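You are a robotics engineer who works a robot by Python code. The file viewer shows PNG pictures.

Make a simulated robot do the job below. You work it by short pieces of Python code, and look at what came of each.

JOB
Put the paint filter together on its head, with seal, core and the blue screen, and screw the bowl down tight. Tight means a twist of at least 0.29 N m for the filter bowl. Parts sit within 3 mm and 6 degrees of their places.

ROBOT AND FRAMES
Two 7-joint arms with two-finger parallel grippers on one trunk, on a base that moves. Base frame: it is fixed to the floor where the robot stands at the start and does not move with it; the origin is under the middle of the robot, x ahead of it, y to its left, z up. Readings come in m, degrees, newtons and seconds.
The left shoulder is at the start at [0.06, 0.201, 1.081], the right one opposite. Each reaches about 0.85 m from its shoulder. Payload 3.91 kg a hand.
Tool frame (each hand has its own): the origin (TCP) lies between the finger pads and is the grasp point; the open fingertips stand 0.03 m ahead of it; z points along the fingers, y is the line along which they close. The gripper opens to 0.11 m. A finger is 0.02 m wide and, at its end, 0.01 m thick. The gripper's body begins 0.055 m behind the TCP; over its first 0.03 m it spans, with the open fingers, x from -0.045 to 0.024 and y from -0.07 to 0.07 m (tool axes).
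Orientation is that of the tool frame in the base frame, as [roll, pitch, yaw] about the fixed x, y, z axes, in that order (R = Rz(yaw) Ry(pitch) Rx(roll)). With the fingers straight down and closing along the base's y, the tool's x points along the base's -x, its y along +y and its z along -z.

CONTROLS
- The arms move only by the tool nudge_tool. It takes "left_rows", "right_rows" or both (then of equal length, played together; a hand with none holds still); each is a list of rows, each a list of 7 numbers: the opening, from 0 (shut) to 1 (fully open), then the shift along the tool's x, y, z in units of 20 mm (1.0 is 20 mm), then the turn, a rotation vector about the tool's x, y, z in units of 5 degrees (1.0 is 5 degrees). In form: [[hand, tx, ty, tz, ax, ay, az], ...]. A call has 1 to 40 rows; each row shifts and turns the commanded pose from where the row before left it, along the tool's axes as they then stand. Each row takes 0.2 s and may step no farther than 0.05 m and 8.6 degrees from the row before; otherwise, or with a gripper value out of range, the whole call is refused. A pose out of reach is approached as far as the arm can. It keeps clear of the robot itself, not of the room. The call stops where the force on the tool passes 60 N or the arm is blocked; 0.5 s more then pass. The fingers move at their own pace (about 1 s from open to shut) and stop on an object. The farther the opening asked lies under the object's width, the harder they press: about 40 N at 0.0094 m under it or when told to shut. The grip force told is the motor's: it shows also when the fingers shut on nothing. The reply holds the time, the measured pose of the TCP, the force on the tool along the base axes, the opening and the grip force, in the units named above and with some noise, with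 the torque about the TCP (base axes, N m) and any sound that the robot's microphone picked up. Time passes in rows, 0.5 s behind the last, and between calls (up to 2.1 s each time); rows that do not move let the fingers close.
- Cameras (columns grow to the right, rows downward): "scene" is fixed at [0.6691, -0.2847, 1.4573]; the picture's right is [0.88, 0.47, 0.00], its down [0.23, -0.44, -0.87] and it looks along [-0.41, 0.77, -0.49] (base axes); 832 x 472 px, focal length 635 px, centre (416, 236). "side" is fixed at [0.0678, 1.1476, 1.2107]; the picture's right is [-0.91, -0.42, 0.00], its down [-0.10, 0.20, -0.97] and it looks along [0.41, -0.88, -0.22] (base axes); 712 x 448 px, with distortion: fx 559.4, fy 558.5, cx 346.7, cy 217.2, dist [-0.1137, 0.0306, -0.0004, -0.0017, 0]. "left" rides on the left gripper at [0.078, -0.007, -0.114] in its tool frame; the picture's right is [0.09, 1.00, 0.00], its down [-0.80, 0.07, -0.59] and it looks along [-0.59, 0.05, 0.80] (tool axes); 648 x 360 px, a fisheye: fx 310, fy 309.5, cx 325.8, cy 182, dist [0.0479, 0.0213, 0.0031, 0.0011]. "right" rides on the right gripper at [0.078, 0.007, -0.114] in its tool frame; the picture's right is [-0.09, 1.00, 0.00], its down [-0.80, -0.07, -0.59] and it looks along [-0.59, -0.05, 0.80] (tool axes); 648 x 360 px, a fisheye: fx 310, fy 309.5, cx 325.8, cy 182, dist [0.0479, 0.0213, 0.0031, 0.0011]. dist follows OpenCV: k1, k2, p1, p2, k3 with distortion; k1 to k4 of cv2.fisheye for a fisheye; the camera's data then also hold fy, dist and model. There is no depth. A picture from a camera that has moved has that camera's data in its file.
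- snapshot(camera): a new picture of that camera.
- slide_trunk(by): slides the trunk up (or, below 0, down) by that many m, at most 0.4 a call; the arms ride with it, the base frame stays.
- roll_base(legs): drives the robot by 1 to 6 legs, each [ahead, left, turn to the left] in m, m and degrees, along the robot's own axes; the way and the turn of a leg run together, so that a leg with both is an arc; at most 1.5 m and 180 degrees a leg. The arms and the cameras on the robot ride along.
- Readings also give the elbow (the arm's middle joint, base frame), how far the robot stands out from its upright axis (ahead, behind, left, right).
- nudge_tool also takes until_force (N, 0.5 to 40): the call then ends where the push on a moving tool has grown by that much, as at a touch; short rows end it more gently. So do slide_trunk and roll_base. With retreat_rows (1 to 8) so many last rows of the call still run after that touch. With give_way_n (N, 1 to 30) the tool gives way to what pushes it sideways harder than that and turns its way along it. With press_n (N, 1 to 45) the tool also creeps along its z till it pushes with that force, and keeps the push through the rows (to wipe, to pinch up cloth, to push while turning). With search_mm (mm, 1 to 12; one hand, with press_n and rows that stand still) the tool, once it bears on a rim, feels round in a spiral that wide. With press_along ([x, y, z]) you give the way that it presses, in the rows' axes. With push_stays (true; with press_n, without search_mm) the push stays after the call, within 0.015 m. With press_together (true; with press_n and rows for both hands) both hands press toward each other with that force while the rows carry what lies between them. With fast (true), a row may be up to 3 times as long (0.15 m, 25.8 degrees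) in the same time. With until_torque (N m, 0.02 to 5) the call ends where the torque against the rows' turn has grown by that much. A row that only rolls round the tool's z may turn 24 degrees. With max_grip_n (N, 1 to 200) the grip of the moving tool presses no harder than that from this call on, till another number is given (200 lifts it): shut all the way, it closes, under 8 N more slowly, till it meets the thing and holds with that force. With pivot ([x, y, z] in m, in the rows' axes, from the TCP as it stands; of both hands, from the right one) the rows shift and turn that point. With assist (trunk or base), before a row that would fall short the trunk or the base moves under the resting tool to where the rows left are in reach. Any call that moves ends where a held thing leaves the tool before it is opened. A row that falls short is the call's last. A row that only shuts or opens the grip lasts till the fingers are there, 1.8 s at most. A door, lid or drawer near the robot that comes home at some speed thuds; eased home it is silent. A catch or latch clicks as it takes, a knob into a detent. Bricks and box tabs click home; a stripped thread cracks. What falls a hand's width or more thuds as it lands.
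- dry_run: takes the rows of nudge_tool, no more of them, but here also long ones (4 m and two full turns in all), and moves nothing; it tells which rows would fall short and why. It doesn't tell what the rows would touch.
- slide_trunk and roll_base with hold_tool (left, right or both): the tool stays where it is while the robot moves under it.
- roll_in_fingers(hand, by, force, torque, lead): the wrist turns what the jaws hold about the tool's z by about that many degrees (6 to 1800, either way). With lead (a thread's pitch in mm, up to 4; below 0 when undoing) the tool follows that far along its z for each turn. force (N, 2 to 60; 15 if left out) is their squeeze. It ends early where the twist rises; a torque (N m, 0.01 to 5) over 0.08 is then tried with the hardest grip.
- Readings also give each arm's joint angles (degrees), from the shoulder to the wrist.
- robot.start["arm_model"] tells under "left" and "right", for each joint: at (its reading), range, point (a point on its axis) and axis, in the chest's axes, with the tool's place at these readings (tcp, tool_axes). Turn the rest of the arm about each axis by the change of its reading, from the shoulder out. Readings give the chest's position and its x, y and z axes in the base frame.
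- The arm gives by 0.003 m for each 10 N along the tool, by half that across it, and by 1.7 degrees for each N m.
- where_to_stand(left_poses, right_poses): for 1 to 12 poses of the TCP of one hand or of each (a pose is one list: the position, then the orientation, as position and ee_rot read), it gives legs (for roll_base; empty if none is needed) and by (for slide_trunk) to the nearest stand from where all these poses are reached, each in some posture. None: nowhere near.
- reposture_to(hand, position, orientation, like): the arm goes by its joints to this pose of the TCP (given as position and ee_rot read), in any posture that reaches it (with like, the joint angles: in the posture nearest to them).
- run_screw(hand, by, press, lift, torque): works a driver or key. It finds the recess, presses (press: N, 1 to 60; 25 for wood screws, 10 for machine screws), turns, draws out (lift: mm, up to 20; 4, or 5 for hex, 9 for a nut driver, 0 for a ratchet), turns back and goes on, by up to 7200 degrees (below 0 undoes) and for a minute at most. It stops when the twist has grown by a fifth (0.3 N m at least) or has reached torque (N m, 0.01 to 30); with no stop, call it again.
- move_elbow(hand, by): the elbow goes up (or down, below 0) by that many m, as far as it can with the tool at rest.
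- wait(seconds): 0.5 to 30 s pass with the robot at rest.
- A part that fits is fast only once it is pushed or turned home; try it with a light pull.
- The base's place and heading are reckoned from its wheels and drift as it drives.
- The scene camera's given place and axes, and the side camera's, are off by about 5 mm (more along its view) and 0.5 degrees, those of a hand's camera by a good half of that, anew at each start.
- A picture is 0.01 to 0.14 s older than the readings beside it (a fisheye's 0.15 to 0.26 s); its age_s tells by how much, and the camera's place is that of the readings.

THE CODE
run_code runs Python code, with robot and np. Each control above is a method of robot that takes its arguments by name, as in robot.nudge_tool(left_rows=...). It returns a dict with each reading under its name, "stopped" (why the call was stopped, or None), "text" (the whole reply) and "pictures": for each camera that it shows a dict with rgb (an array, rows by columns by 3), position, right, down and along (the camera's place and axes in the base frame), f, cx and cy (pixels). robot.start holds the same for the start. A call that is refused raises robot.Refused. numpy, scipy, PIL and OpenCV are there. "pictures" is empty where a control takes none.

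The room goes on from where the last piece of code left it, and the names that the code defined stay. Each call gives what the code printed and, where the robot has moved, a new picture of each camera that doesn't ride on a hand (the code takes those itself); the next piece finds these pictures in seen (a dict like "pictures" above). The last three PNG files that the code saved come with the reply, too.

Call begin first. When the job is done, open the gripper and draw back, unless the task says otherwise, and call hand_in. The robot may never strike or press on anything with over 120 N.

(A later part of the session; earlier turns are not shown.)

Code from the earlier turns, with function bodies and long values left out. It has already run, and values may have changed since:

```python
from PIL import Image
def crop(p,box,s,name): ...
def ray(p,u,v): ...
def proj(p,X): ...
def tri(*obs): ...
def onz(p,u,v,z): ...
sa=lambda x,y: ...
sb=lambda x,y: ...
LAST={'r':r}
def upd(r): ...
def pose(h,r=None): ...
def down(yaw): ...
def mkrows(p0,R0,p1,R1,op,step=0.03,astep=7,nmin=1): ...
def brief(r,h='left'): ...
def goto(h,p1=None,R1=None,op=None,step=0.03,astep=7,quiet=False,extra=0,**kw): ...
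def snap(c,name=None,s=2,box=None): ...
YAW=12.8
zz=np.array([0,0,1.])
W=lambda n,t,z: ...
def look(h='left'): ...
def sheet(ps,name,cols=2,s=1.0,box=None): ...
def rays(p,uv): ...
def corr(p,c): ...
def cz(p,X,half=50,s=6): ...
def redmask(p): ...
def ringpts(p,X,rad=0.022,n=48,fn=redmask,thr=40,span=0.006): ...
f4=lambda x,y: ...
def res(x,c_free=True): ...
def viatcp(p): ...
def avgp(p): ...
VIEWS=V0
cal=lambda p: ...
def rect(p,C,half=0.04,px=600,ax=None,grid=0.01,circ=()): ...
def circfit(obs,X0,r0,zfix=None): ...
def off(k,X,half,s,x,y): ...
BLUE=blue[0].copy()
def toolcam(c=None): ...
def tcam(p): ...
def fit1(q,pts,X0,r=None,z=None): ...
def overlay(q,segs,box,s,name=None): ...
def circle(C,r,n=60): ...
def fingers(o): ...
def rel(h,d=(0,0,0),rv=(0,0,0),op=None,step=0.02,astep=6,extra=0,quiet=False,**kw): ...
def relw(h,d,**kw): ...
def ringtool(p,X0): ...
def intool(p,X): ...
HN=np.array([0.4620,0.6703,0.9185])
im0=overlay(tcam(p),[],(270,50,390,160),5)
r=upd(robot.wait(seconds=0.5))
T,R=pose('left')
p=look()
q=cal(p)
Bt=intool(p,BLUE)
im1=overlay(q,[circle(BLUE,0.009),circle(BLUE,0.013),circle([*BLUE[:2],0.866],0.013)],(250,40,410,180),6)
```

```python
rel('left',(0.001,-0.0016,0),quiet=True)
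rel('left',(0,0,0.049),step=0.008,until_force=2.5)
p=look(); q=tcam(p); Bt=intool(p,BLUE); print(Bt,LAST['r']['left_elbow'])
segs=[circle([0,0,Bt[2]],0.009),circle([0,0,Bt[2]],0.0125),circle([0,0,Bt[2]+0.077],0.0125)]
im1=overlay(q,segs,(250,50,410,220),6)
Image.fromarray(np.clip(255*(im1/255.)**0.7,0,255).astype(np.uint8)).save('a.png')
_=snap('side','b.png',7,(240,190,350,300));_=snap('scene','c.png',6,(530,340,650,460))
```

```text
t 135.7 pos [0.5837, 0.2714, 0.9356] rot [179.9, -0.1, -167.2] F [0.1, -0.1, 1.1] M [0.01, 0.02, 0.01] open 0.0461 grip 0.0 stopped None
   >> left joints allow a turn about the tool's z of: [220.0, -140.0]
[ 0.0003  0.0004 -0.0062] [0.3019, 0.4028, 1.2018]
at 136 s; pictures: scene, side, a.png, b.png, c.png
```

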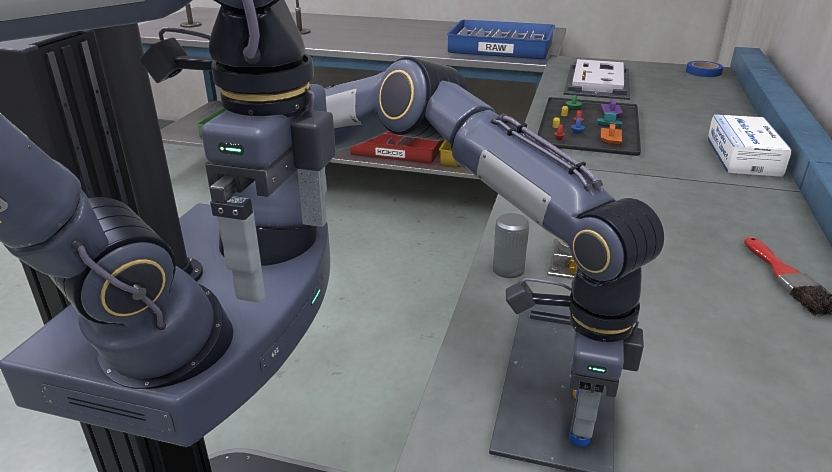

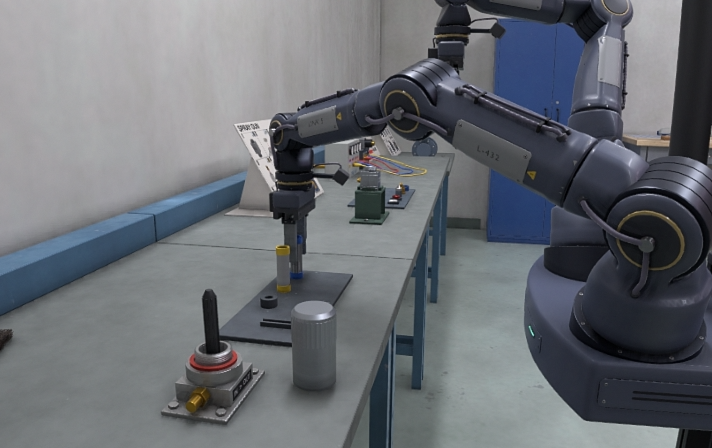

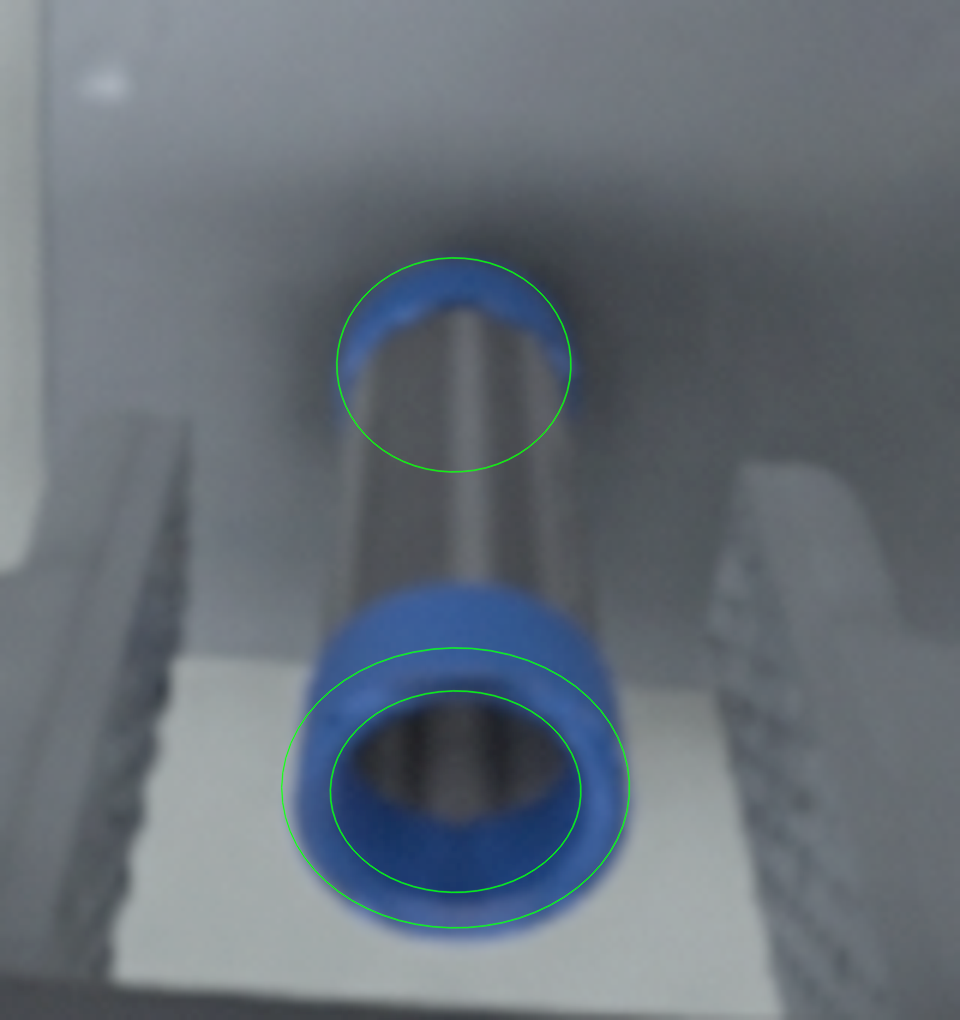

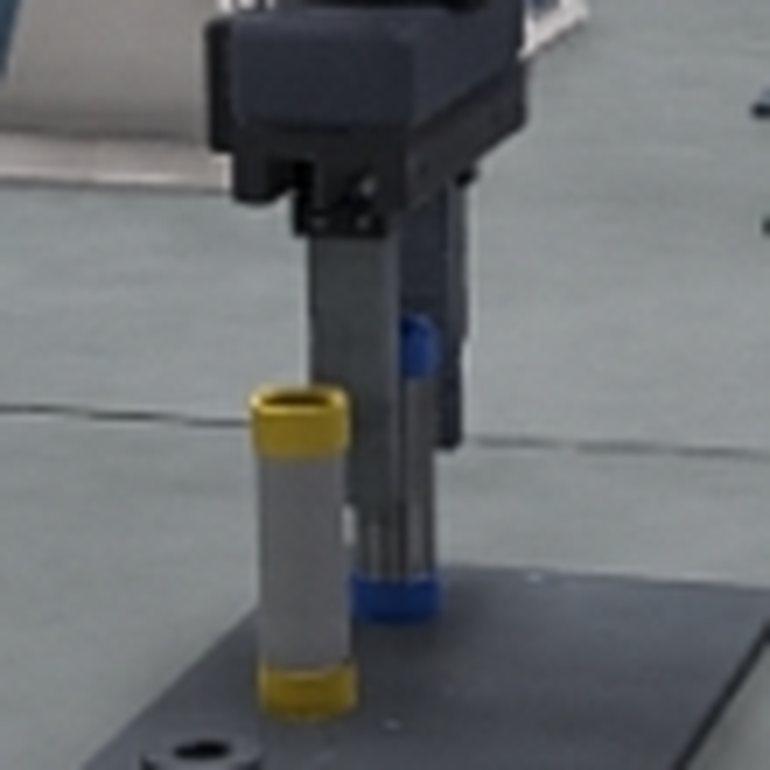

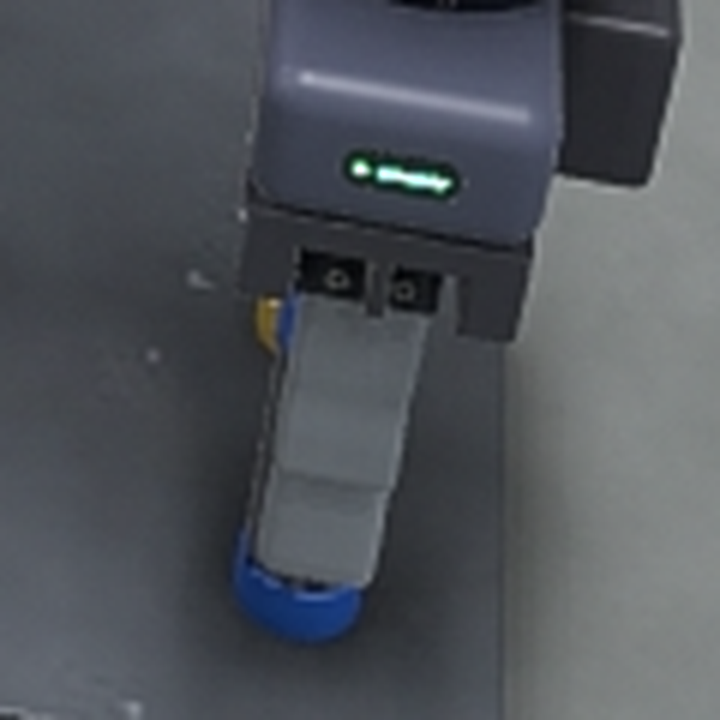

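```python
rel('left',(0,0.0003,0),op=0.3,extra=2,max_grip_n=6,quiet=True)
rel('left',op=0.0,extra=3,max_grip_n=6)
rel('left',op=0.0,extra=1,max_grip_n=15)
rel('left',(0,0,-0.02),step=0.004,until_force=6)
p=look(); q=tcam(p)
im1=overlay(q,segs,(250,50,410,220),6)
Image.fromarray(np.clip(255*(im1/255.)**0.7,0,255).astype(np.uint8)).save('a.png')
_=snap('side','b.png',7,(240,190,350,300))
```

```text
t 140.5 pos [0.5829, 0.2712, 0.9366] rot [-179.9, 0.4, -167.2] F [-1.4, 0.9, 3.0] M [-0.03, 0.07, 0.02] open 0.0238 grip 6.3 stopped None
   >> left joints allow a turn about the tool's z of: [220.0, -140.0]
t 142.2 pos [0.5832, 0.271, 0.9366] rot [-179.9, 0.0, -167.2] F [-0.7, -0.4, 1.4] M [0.04, 0.04, 0.02] open 0.024 grip 11.8 stopped None
   >> left joints allow a turn about the tool's z of: [220.0, -140.0]
t 143.7 pos [0.5821, 0.2728, 0.9555] rot [-179.9, 0.2, -167.2] F [0.1, -0.3, -0.4] M [0.0, 0.03, -0.02] open 0.024 grip 12.0 stopped None
   >> left joints allow a turn about the tool's z of: [210.0, -140.0]
at 144 s; pictures: scene, side, a.png, b.png
```

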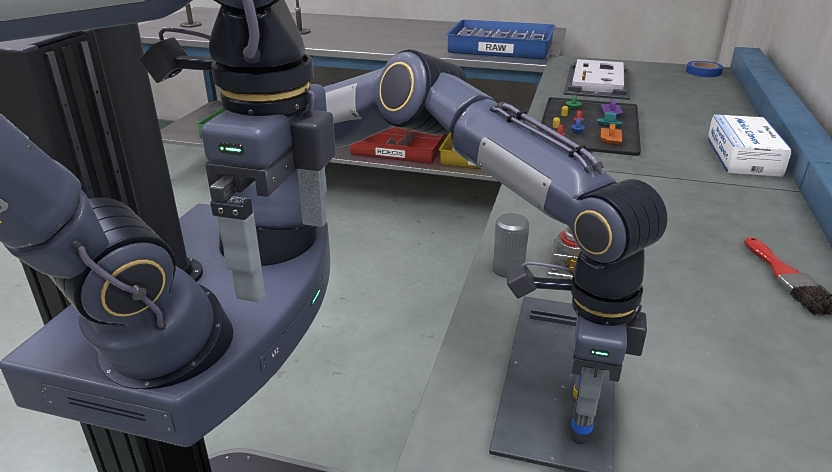

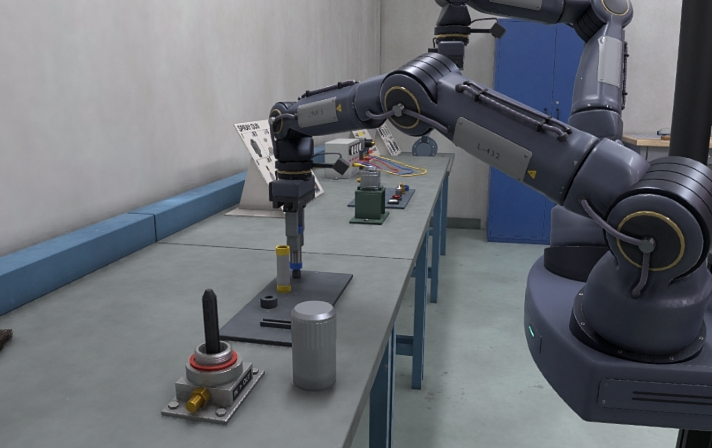

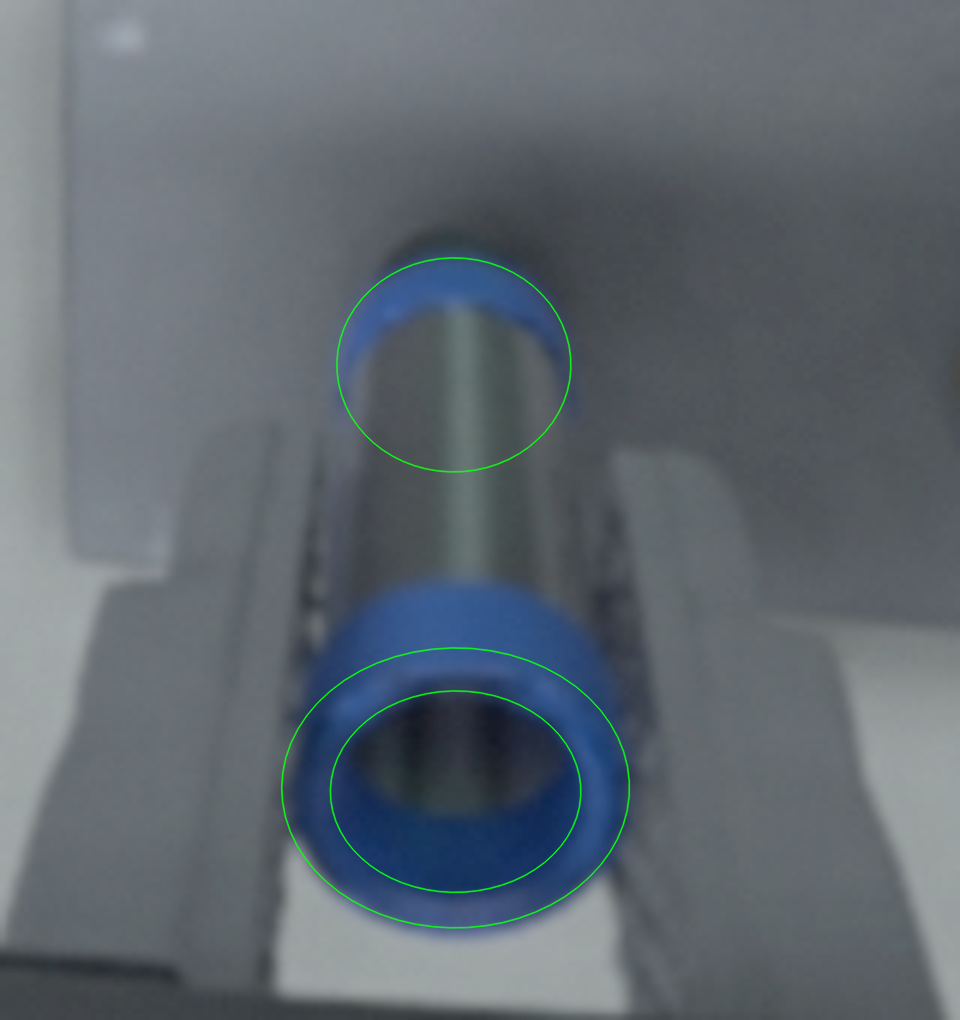

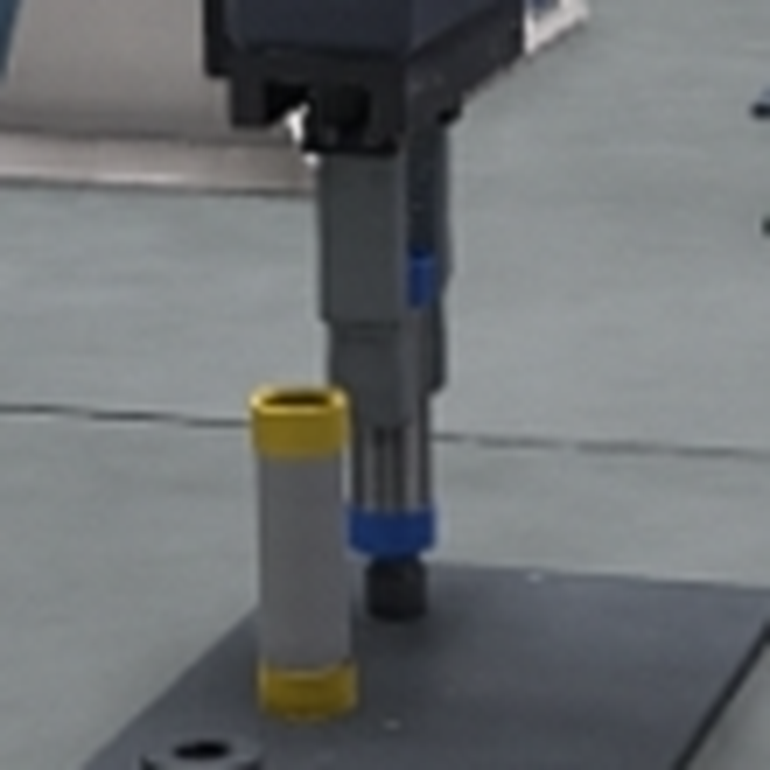

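```python
rel('left',(0,0,-0.02),step=0.005,until_force=6,quiet=True)
T,R=pose('left')
goto('left',[T[0],T[1],1.045],down(YAW),step=0.012,quiet=True)
goto('left',[0.52,0.48,1.085],down(YAW),step=0.018,quiet=True)
goto('left',[*HN[:2],1.085],down(YAW),step=0.018,quiet=True)
goto('left',[*HN[:2],1.068],down(YAW),step=0.006)
p=look(); q=tcam(p); Nt=intool(p,HN); Ct=intool(p,[*HN[:2],0.989]); print(Nt,Ct)
im1=overlay(q,segs[2:]+[circle(Nt,0.017),circle(Ct,0.004)],(260,20,400,160),7)
Image.fromarray(np.clip(255*(im1/255.)**0.7,0,255).astype(np.uint8)).save('a.png')
_=snap('side','b.png',7,(160,220,270,380));_=snap('scene','c.png',7,(530,130,640,270))
```

```text
t 156.0 pos [0.462, 0.6702, 1.0684] rot [-180.0, 0.3, -167.1] F [-0.5, 0.0, -0.1] M [0.01, 0.01, -0.01] open 0.024 grip 12.1 stopped None
   >> left joints allow a turn about the tool's z of: [190.0, -210.0]
[0.0002 0.0003 0.1499] [-0.0002  0.0002  0.0794]
at 157 s; pictures: scene, side, a.png, b.png, c.png
```

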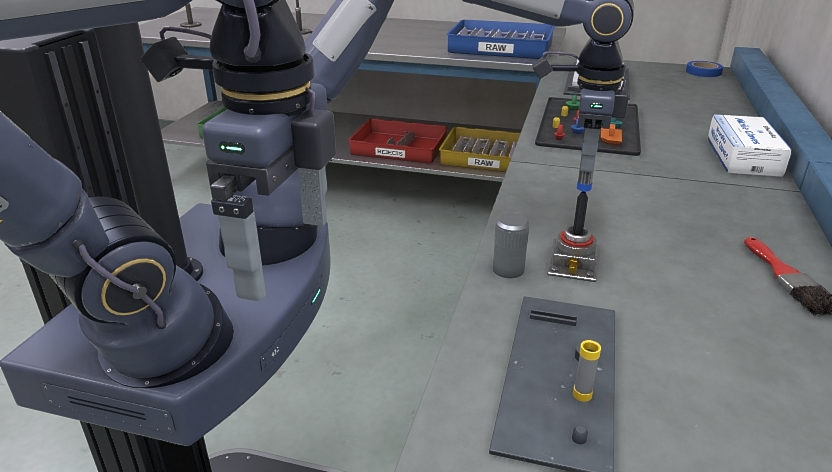

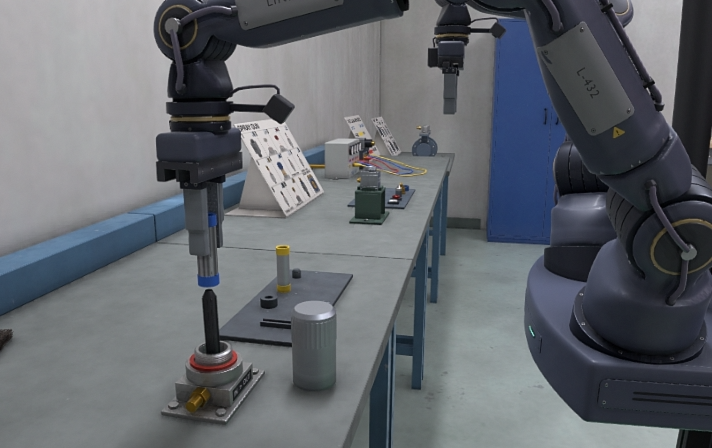

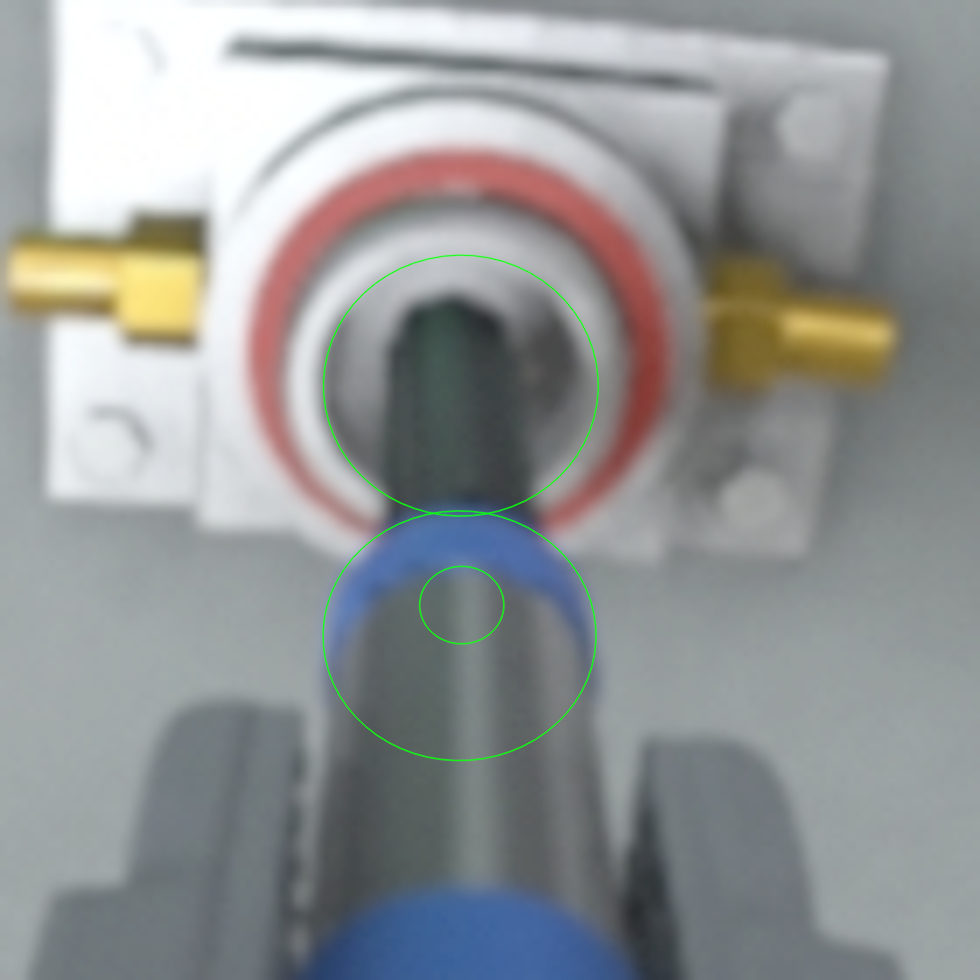

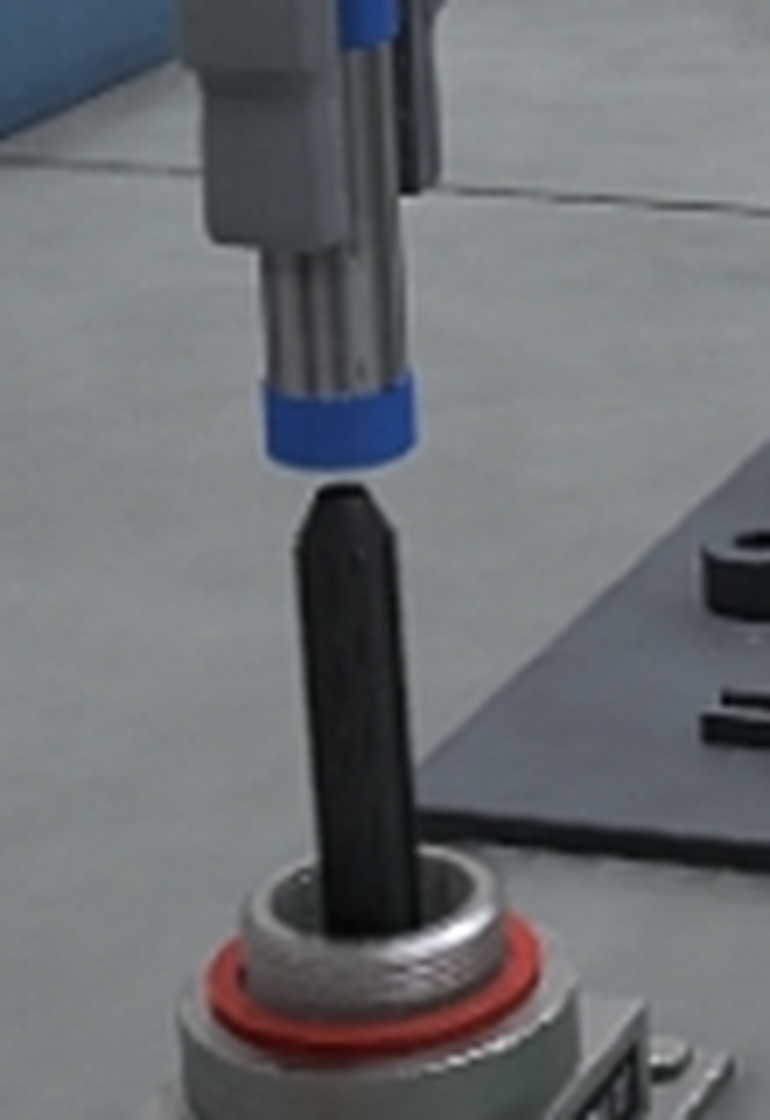

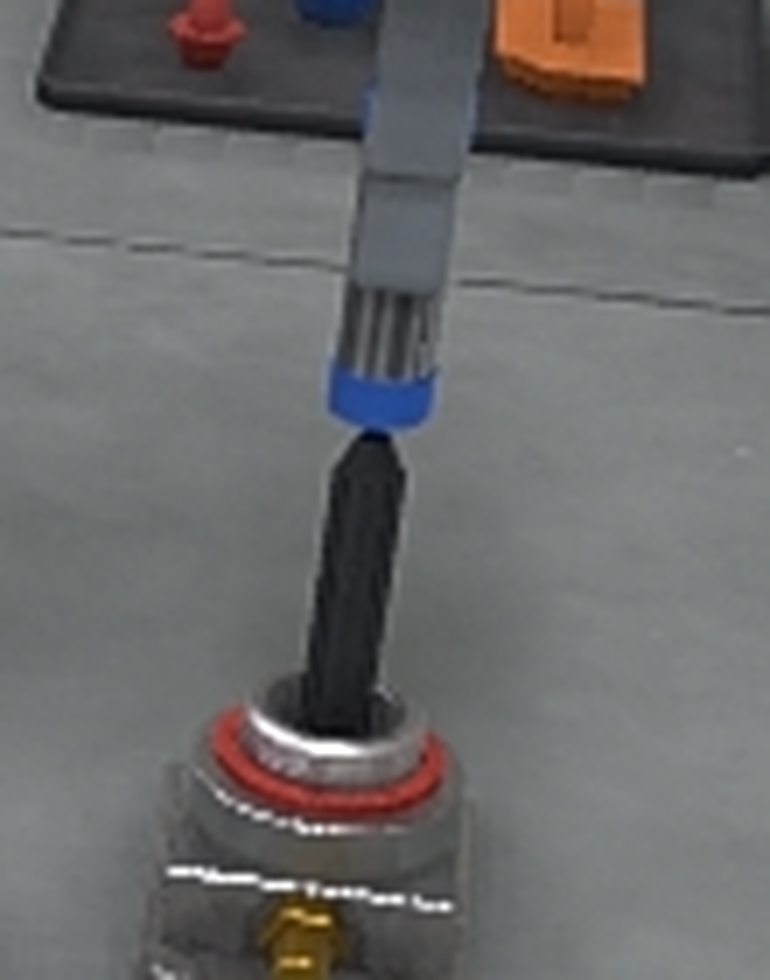

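```python
r=rel('left',(0,0,0.04),step=0.002,until_force=4)
if not r['stopped']:
    r=rel('left',(0,0,0.058),step=0.002,until_force=4)
p=look(); brief(LAST['r'])
im1=overlay(tcam(p),[],(250,50,410,220),6)
Image.fromarray(np.clip(255*(im1/255.)**0.7,0,255).astype(np.uint8)).save('a.png')
_=snap('side','b.png',7,(160,250,270,380))
```

```text
t 161.0 pos [0.4621, 0.6705, 1.028] rot [-179.9, 0.0, -167.1] F [1.0, -1.3, -0.2] M [0.0, 0.0, -0.02] open 0.024 grip 12.3 stopped None
   >> left joints allow a turn about the tool's z of: [190.0, -210.0]
t 167.6 pos [0.4612, 0.67, 0.9731] rot [-179.9, 0.1, -167.2] F [1.0, 0.2, -0.4] M [-0.01, 0.02, 0.01] open 0.024 grip 12.1 stopped stopped in row 29 (left hand): the force on the tool changed by as much as was asked; the commanded pose now lies on the row's line, as far along as the tool got
   >> left joints allow a turn about the tool's z of: [190.0, -210.0]
   >> stopped in row 29 (left hand): the force on the tool changed by as much as was asked; the commanded pose now lies on the row's line, as far along as the tool got
t 168.1 pos [0.4614, 0.6696, 0.9731] rot [-179.9, 0.0, -167.2] F [-0.6, 0.4, -0.6] M [0.01, -0.03, -0.03] open 0.024 grip 12.4 stopped None
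at 168 s; pictures: scene, side, a.png, b.png
```

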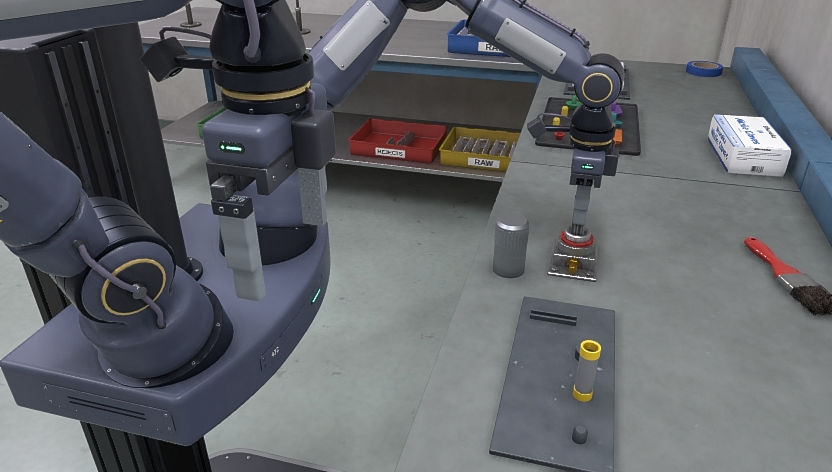

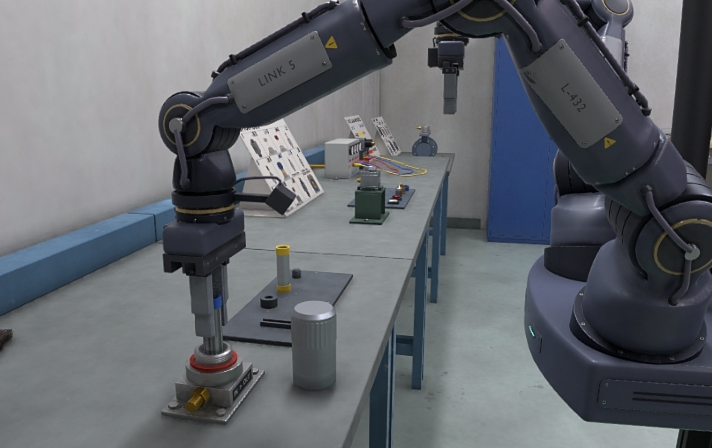

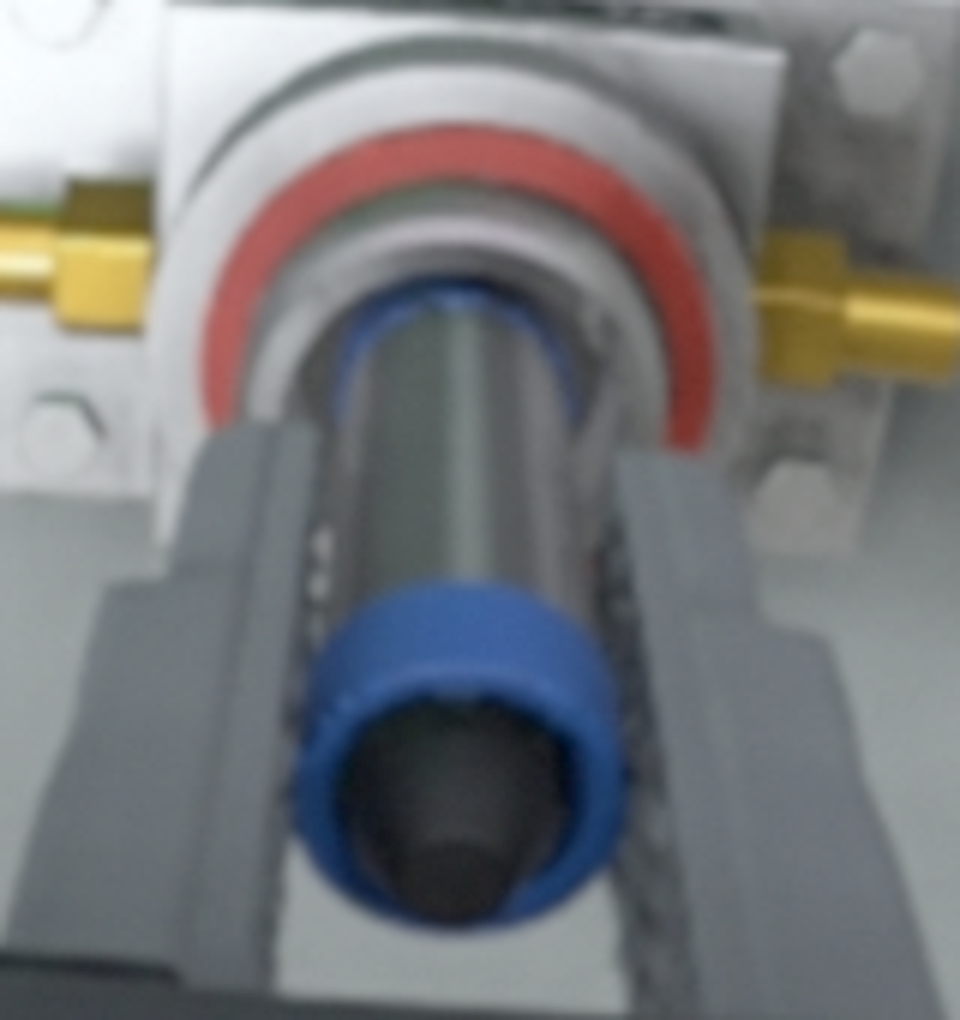

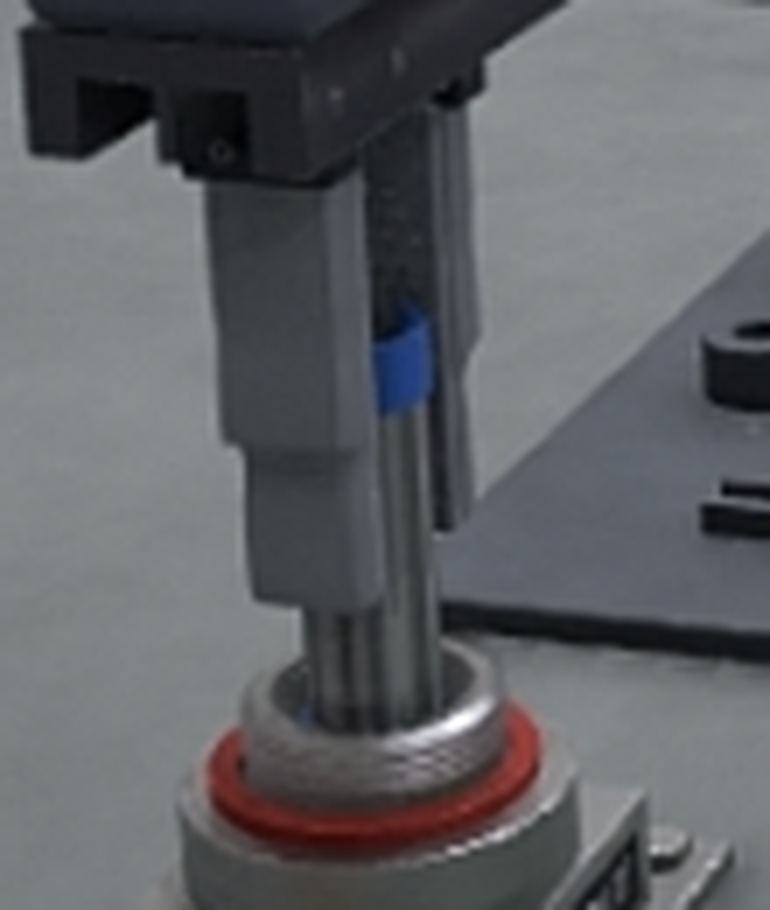

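```python
r=rel('left',(0,0,0.0),extra=5,press_n=6)
rel('left',op=0.45,extra=3)
rel('left',(0,0,-0.08),step=0.01)
p=look()
im1=overlay(tcam(p),[],(250,20,410,180),5)
Image.fromarray(np.clip(255*(im1/255.)**0.7,0,255).astype(np.uint8)).save('a.png')
sA=snap('side','b.png',7,(160,260,350,410))
CB=[cal(v) for v in VIEWS[10:13]]
bowl=tri((CB[0],319,90.5),(CB[1],972.5-648,87),(CB[2],333,451.5-360)); print(bowl)
sheet([rect(q,bowl[0],0.04,420,circ=(0.023,0.027)) for q in CB],'c.png',cols=3)
```

```text
t 169.4 pos [0.4619, 0.6695, 0.9728] rot [-179.9, 0.0, -167.2] F [0.1, -0.8, 5.5] M [-0.01, 0.08, 0.0] open 0.024 grip 12.0 stopped None
   >> left joints allow a turn about the tool's z of: [190.0, -210.0]
t 171.2 pos [0.4619, 0.6696, 0.9731] rot [-179.9, -0.1, -167.2] F [-0.1, 0.0, -0.6] M [0.0, -0.01, 0.01] open 0.0495 grip 0.0 stopped None
   >> left joints allow a turn about the tool's z of: [190.0, -210.0]
t 173.2 pos [0.4621, 0.6715, 1.0501] rot [-179.9, 0.0, -167.2] F [0.1, 0.3, 0.1] M [0.02, -0.02, 0.0] open 0.0495 grip 0.1 stopped None
   >> left joints allow a turn about the tool's z of: [190.0, -210.0]
(array([0.3722, 0.589 , 0.9506]), [0.0009, 0.0002, 0.0011])
at 174 s; pictures: scene, side, a.png, b.png, c.png
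```

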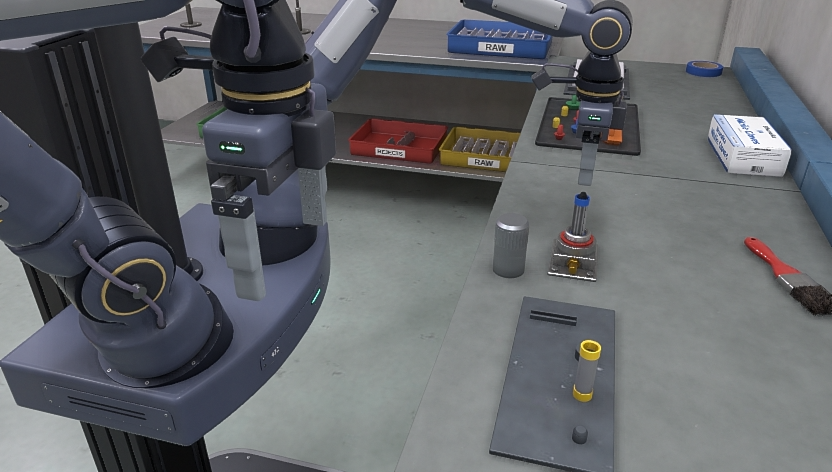

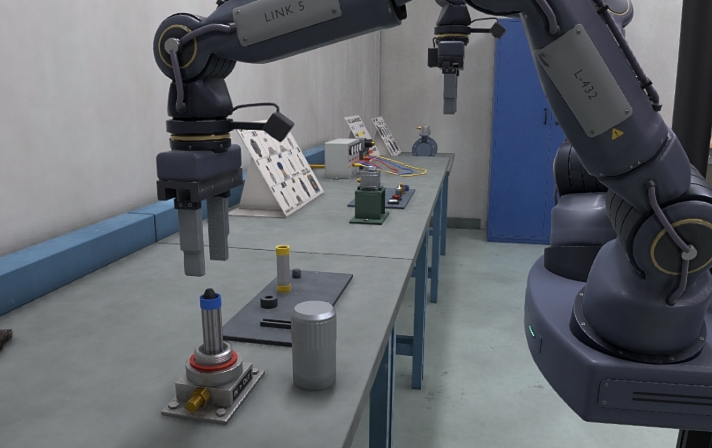

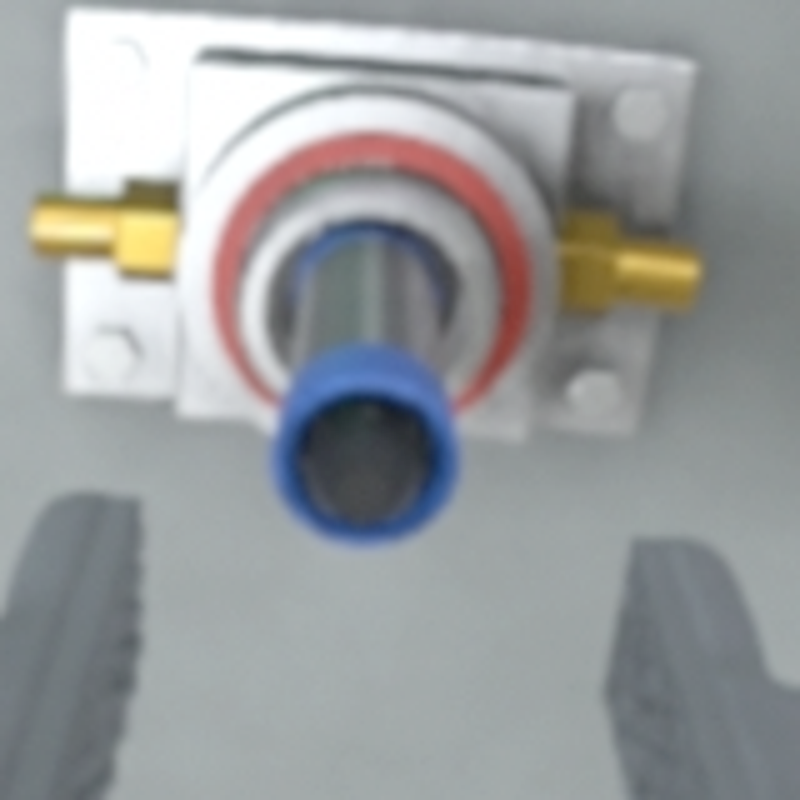

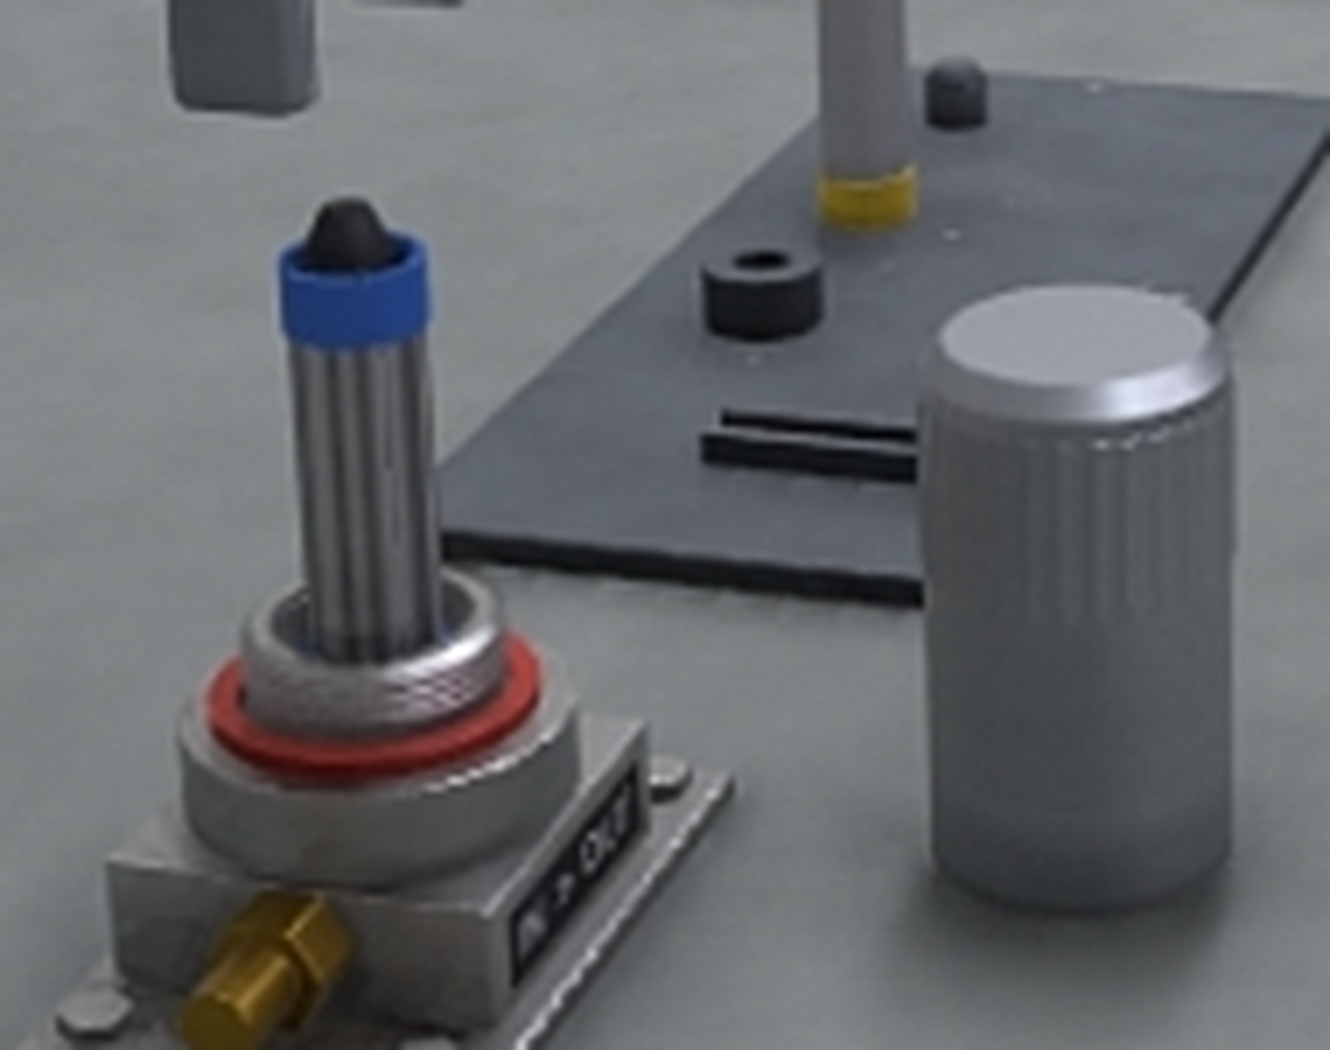

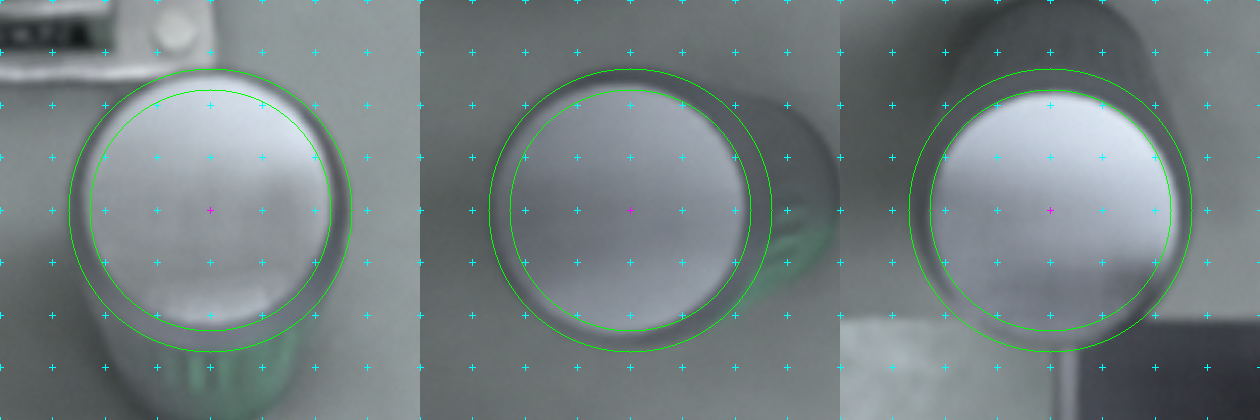

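```python
BOWL=np.array([0.3724,0.5890,0.954])
goto('left',[*BOWL[:2],1.05],down(YAW),op=0.72,step=0.02,quiet=True)
goto('left',[*BOWL[:2],0.995],down(YAW),step=0.012)
p=look(); q=cal(p); Bt=intool(p,BOWL); print(Bt)
im1=overlay(q,[circle(BOWL,0.0235),circle(BOWL-0.005*zz,0.0265),circle([*BOWL[:2],0.859],0.0265)],(230,20,430,200),5,'a.png')
_=snap('side','b.png',6,(260,230,380,400))
```

```text
t 177.6 pos [0.3697, 0.5887, 0.9953] rot [-179.4, -0.2, -167.2] F [-0.8, 0.1, 0.6] M [0.06, -0.03, 0.0] open 0.0797 grip 0.0 stopped None
   >> left joints allow a turn about the tool's z of: [210.0, -230.0]
[-0.0028  0.0004  0.0413]
at 178 s; pictures: scene, side, a.png, b.png
```

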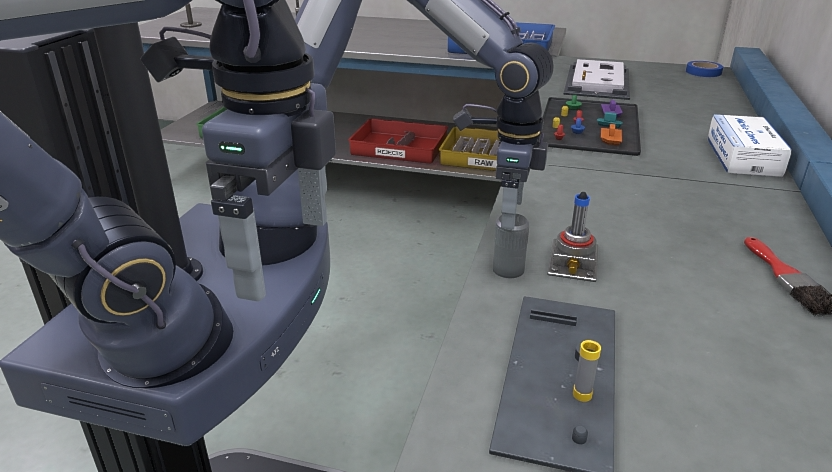

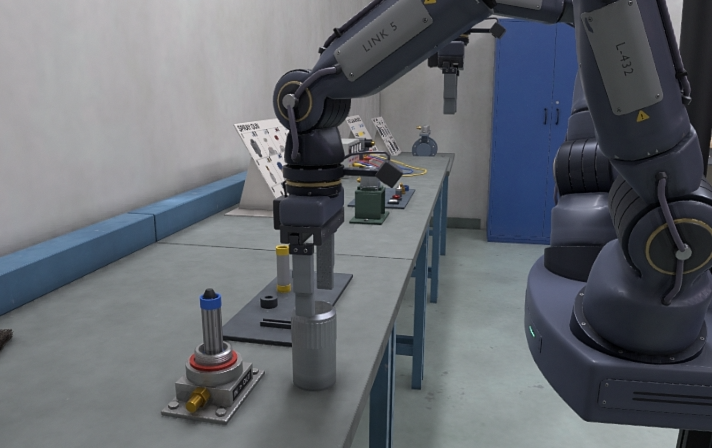

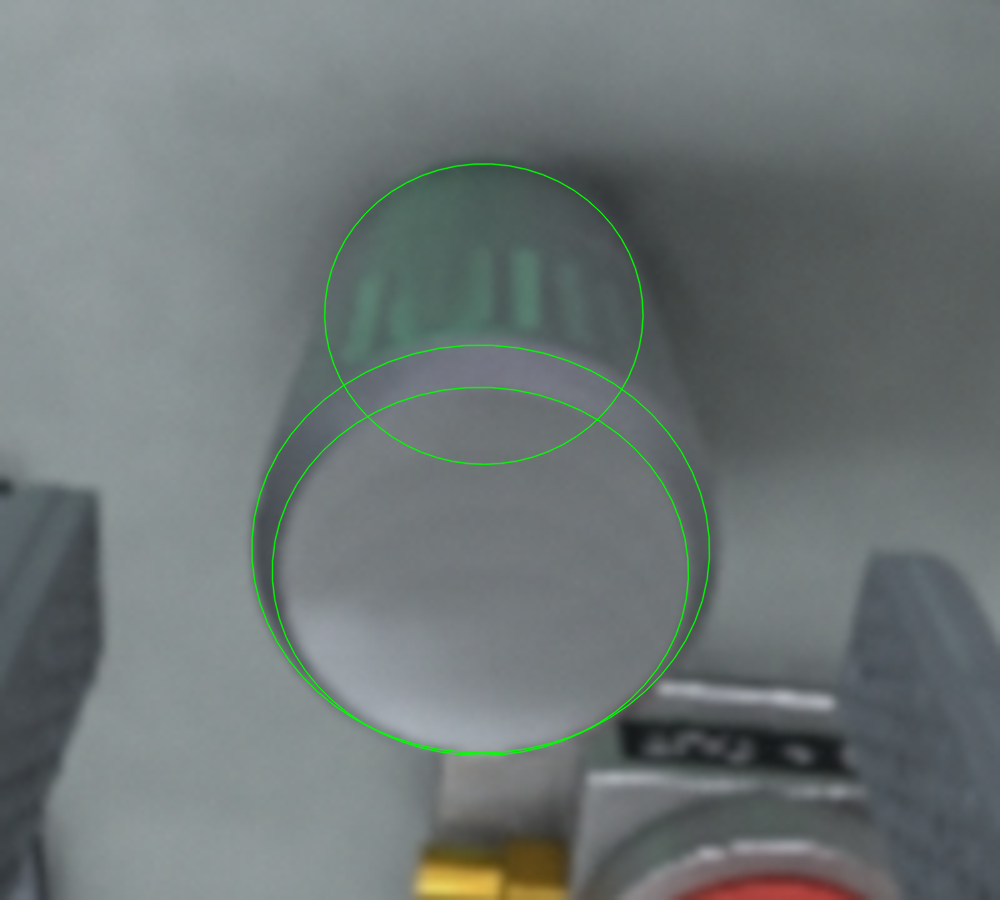

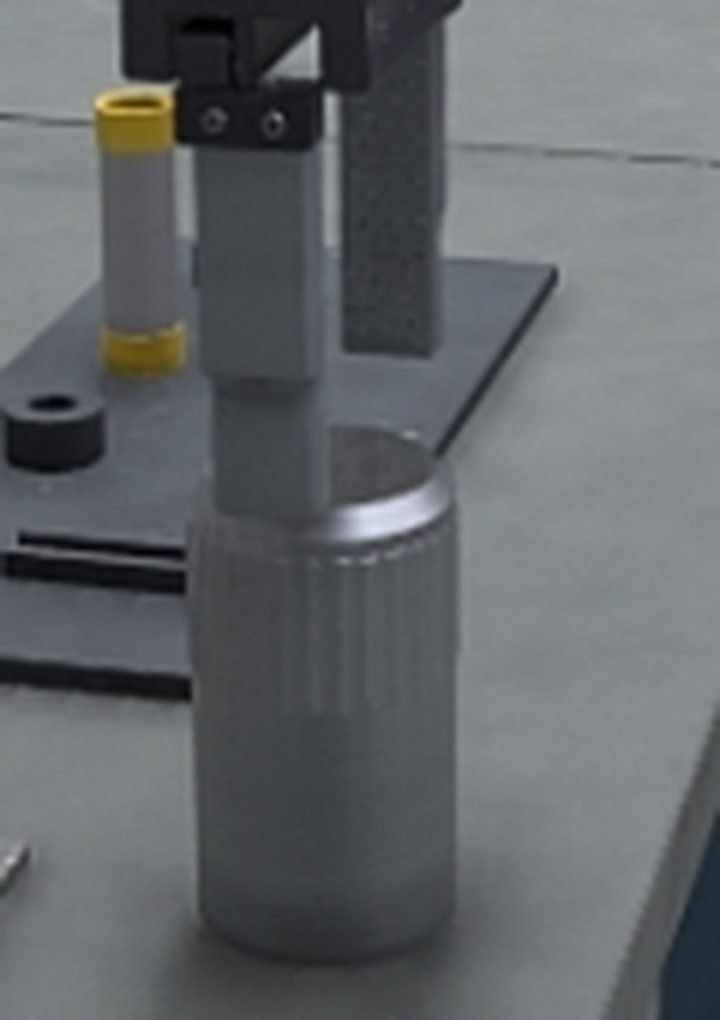

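```python
T,R=pose('left')
tgt=T+R.apply([-0.0025,0.0007,0.0413])
goto('left',[tgt[0],tgt[1],0.975],down(YAW),step=0.008,until_force=3)
p=look(); print(intool(p,BOWL))
goto('left',[tgt[0],tgt[1],0.940],down(YAW),step=0.008,until_force=3)
p=look(); q=tcam(p); Bt=intool(p,BOWL); print(Bt)
bsegs=[circle([0,0,Bt[2]],0.0235),circle([0,0,Bt[2]+0.005],0.0265),circle([0,0,Bt[2]+0.095],0.0265)]
im1=overlay(q,bsegs,(210,30,440,240),5,'a.png')
_=snap('side','b.png',6,(260,230,380,400));_=snap('scene','c.png',7,(460,160,570,290))
```

```text
t 179.3 pos [0.3735, 0.5881, 0.9756] rot [179.8, 0.1, -167.3] F [0.2, -0.8, 0.5] M [0.02, -0.01, 0.02] open 0.0797 grip 0.1 stopped None
   >> left joints allow a turn about the tool's z of: [210.0, -230.0]
[0.0002 0.0005 0.021 ]
t 181.7 pos [0.3708, 0.5894, 0.9403] rot [179.8, 0.1, -167.3] F [0.6, -0.2, -0.8] M [-0.01, 0.02, -0.01] open 0.0797 grip 0.0 stopped None
   >> left joints allow a turn about the tool's z of: [210.0, -230.0]
[-0.0007 -0.0005 -0.0135]
at 182 s; pictures: scene, side, a.png, b.png, c.png
```

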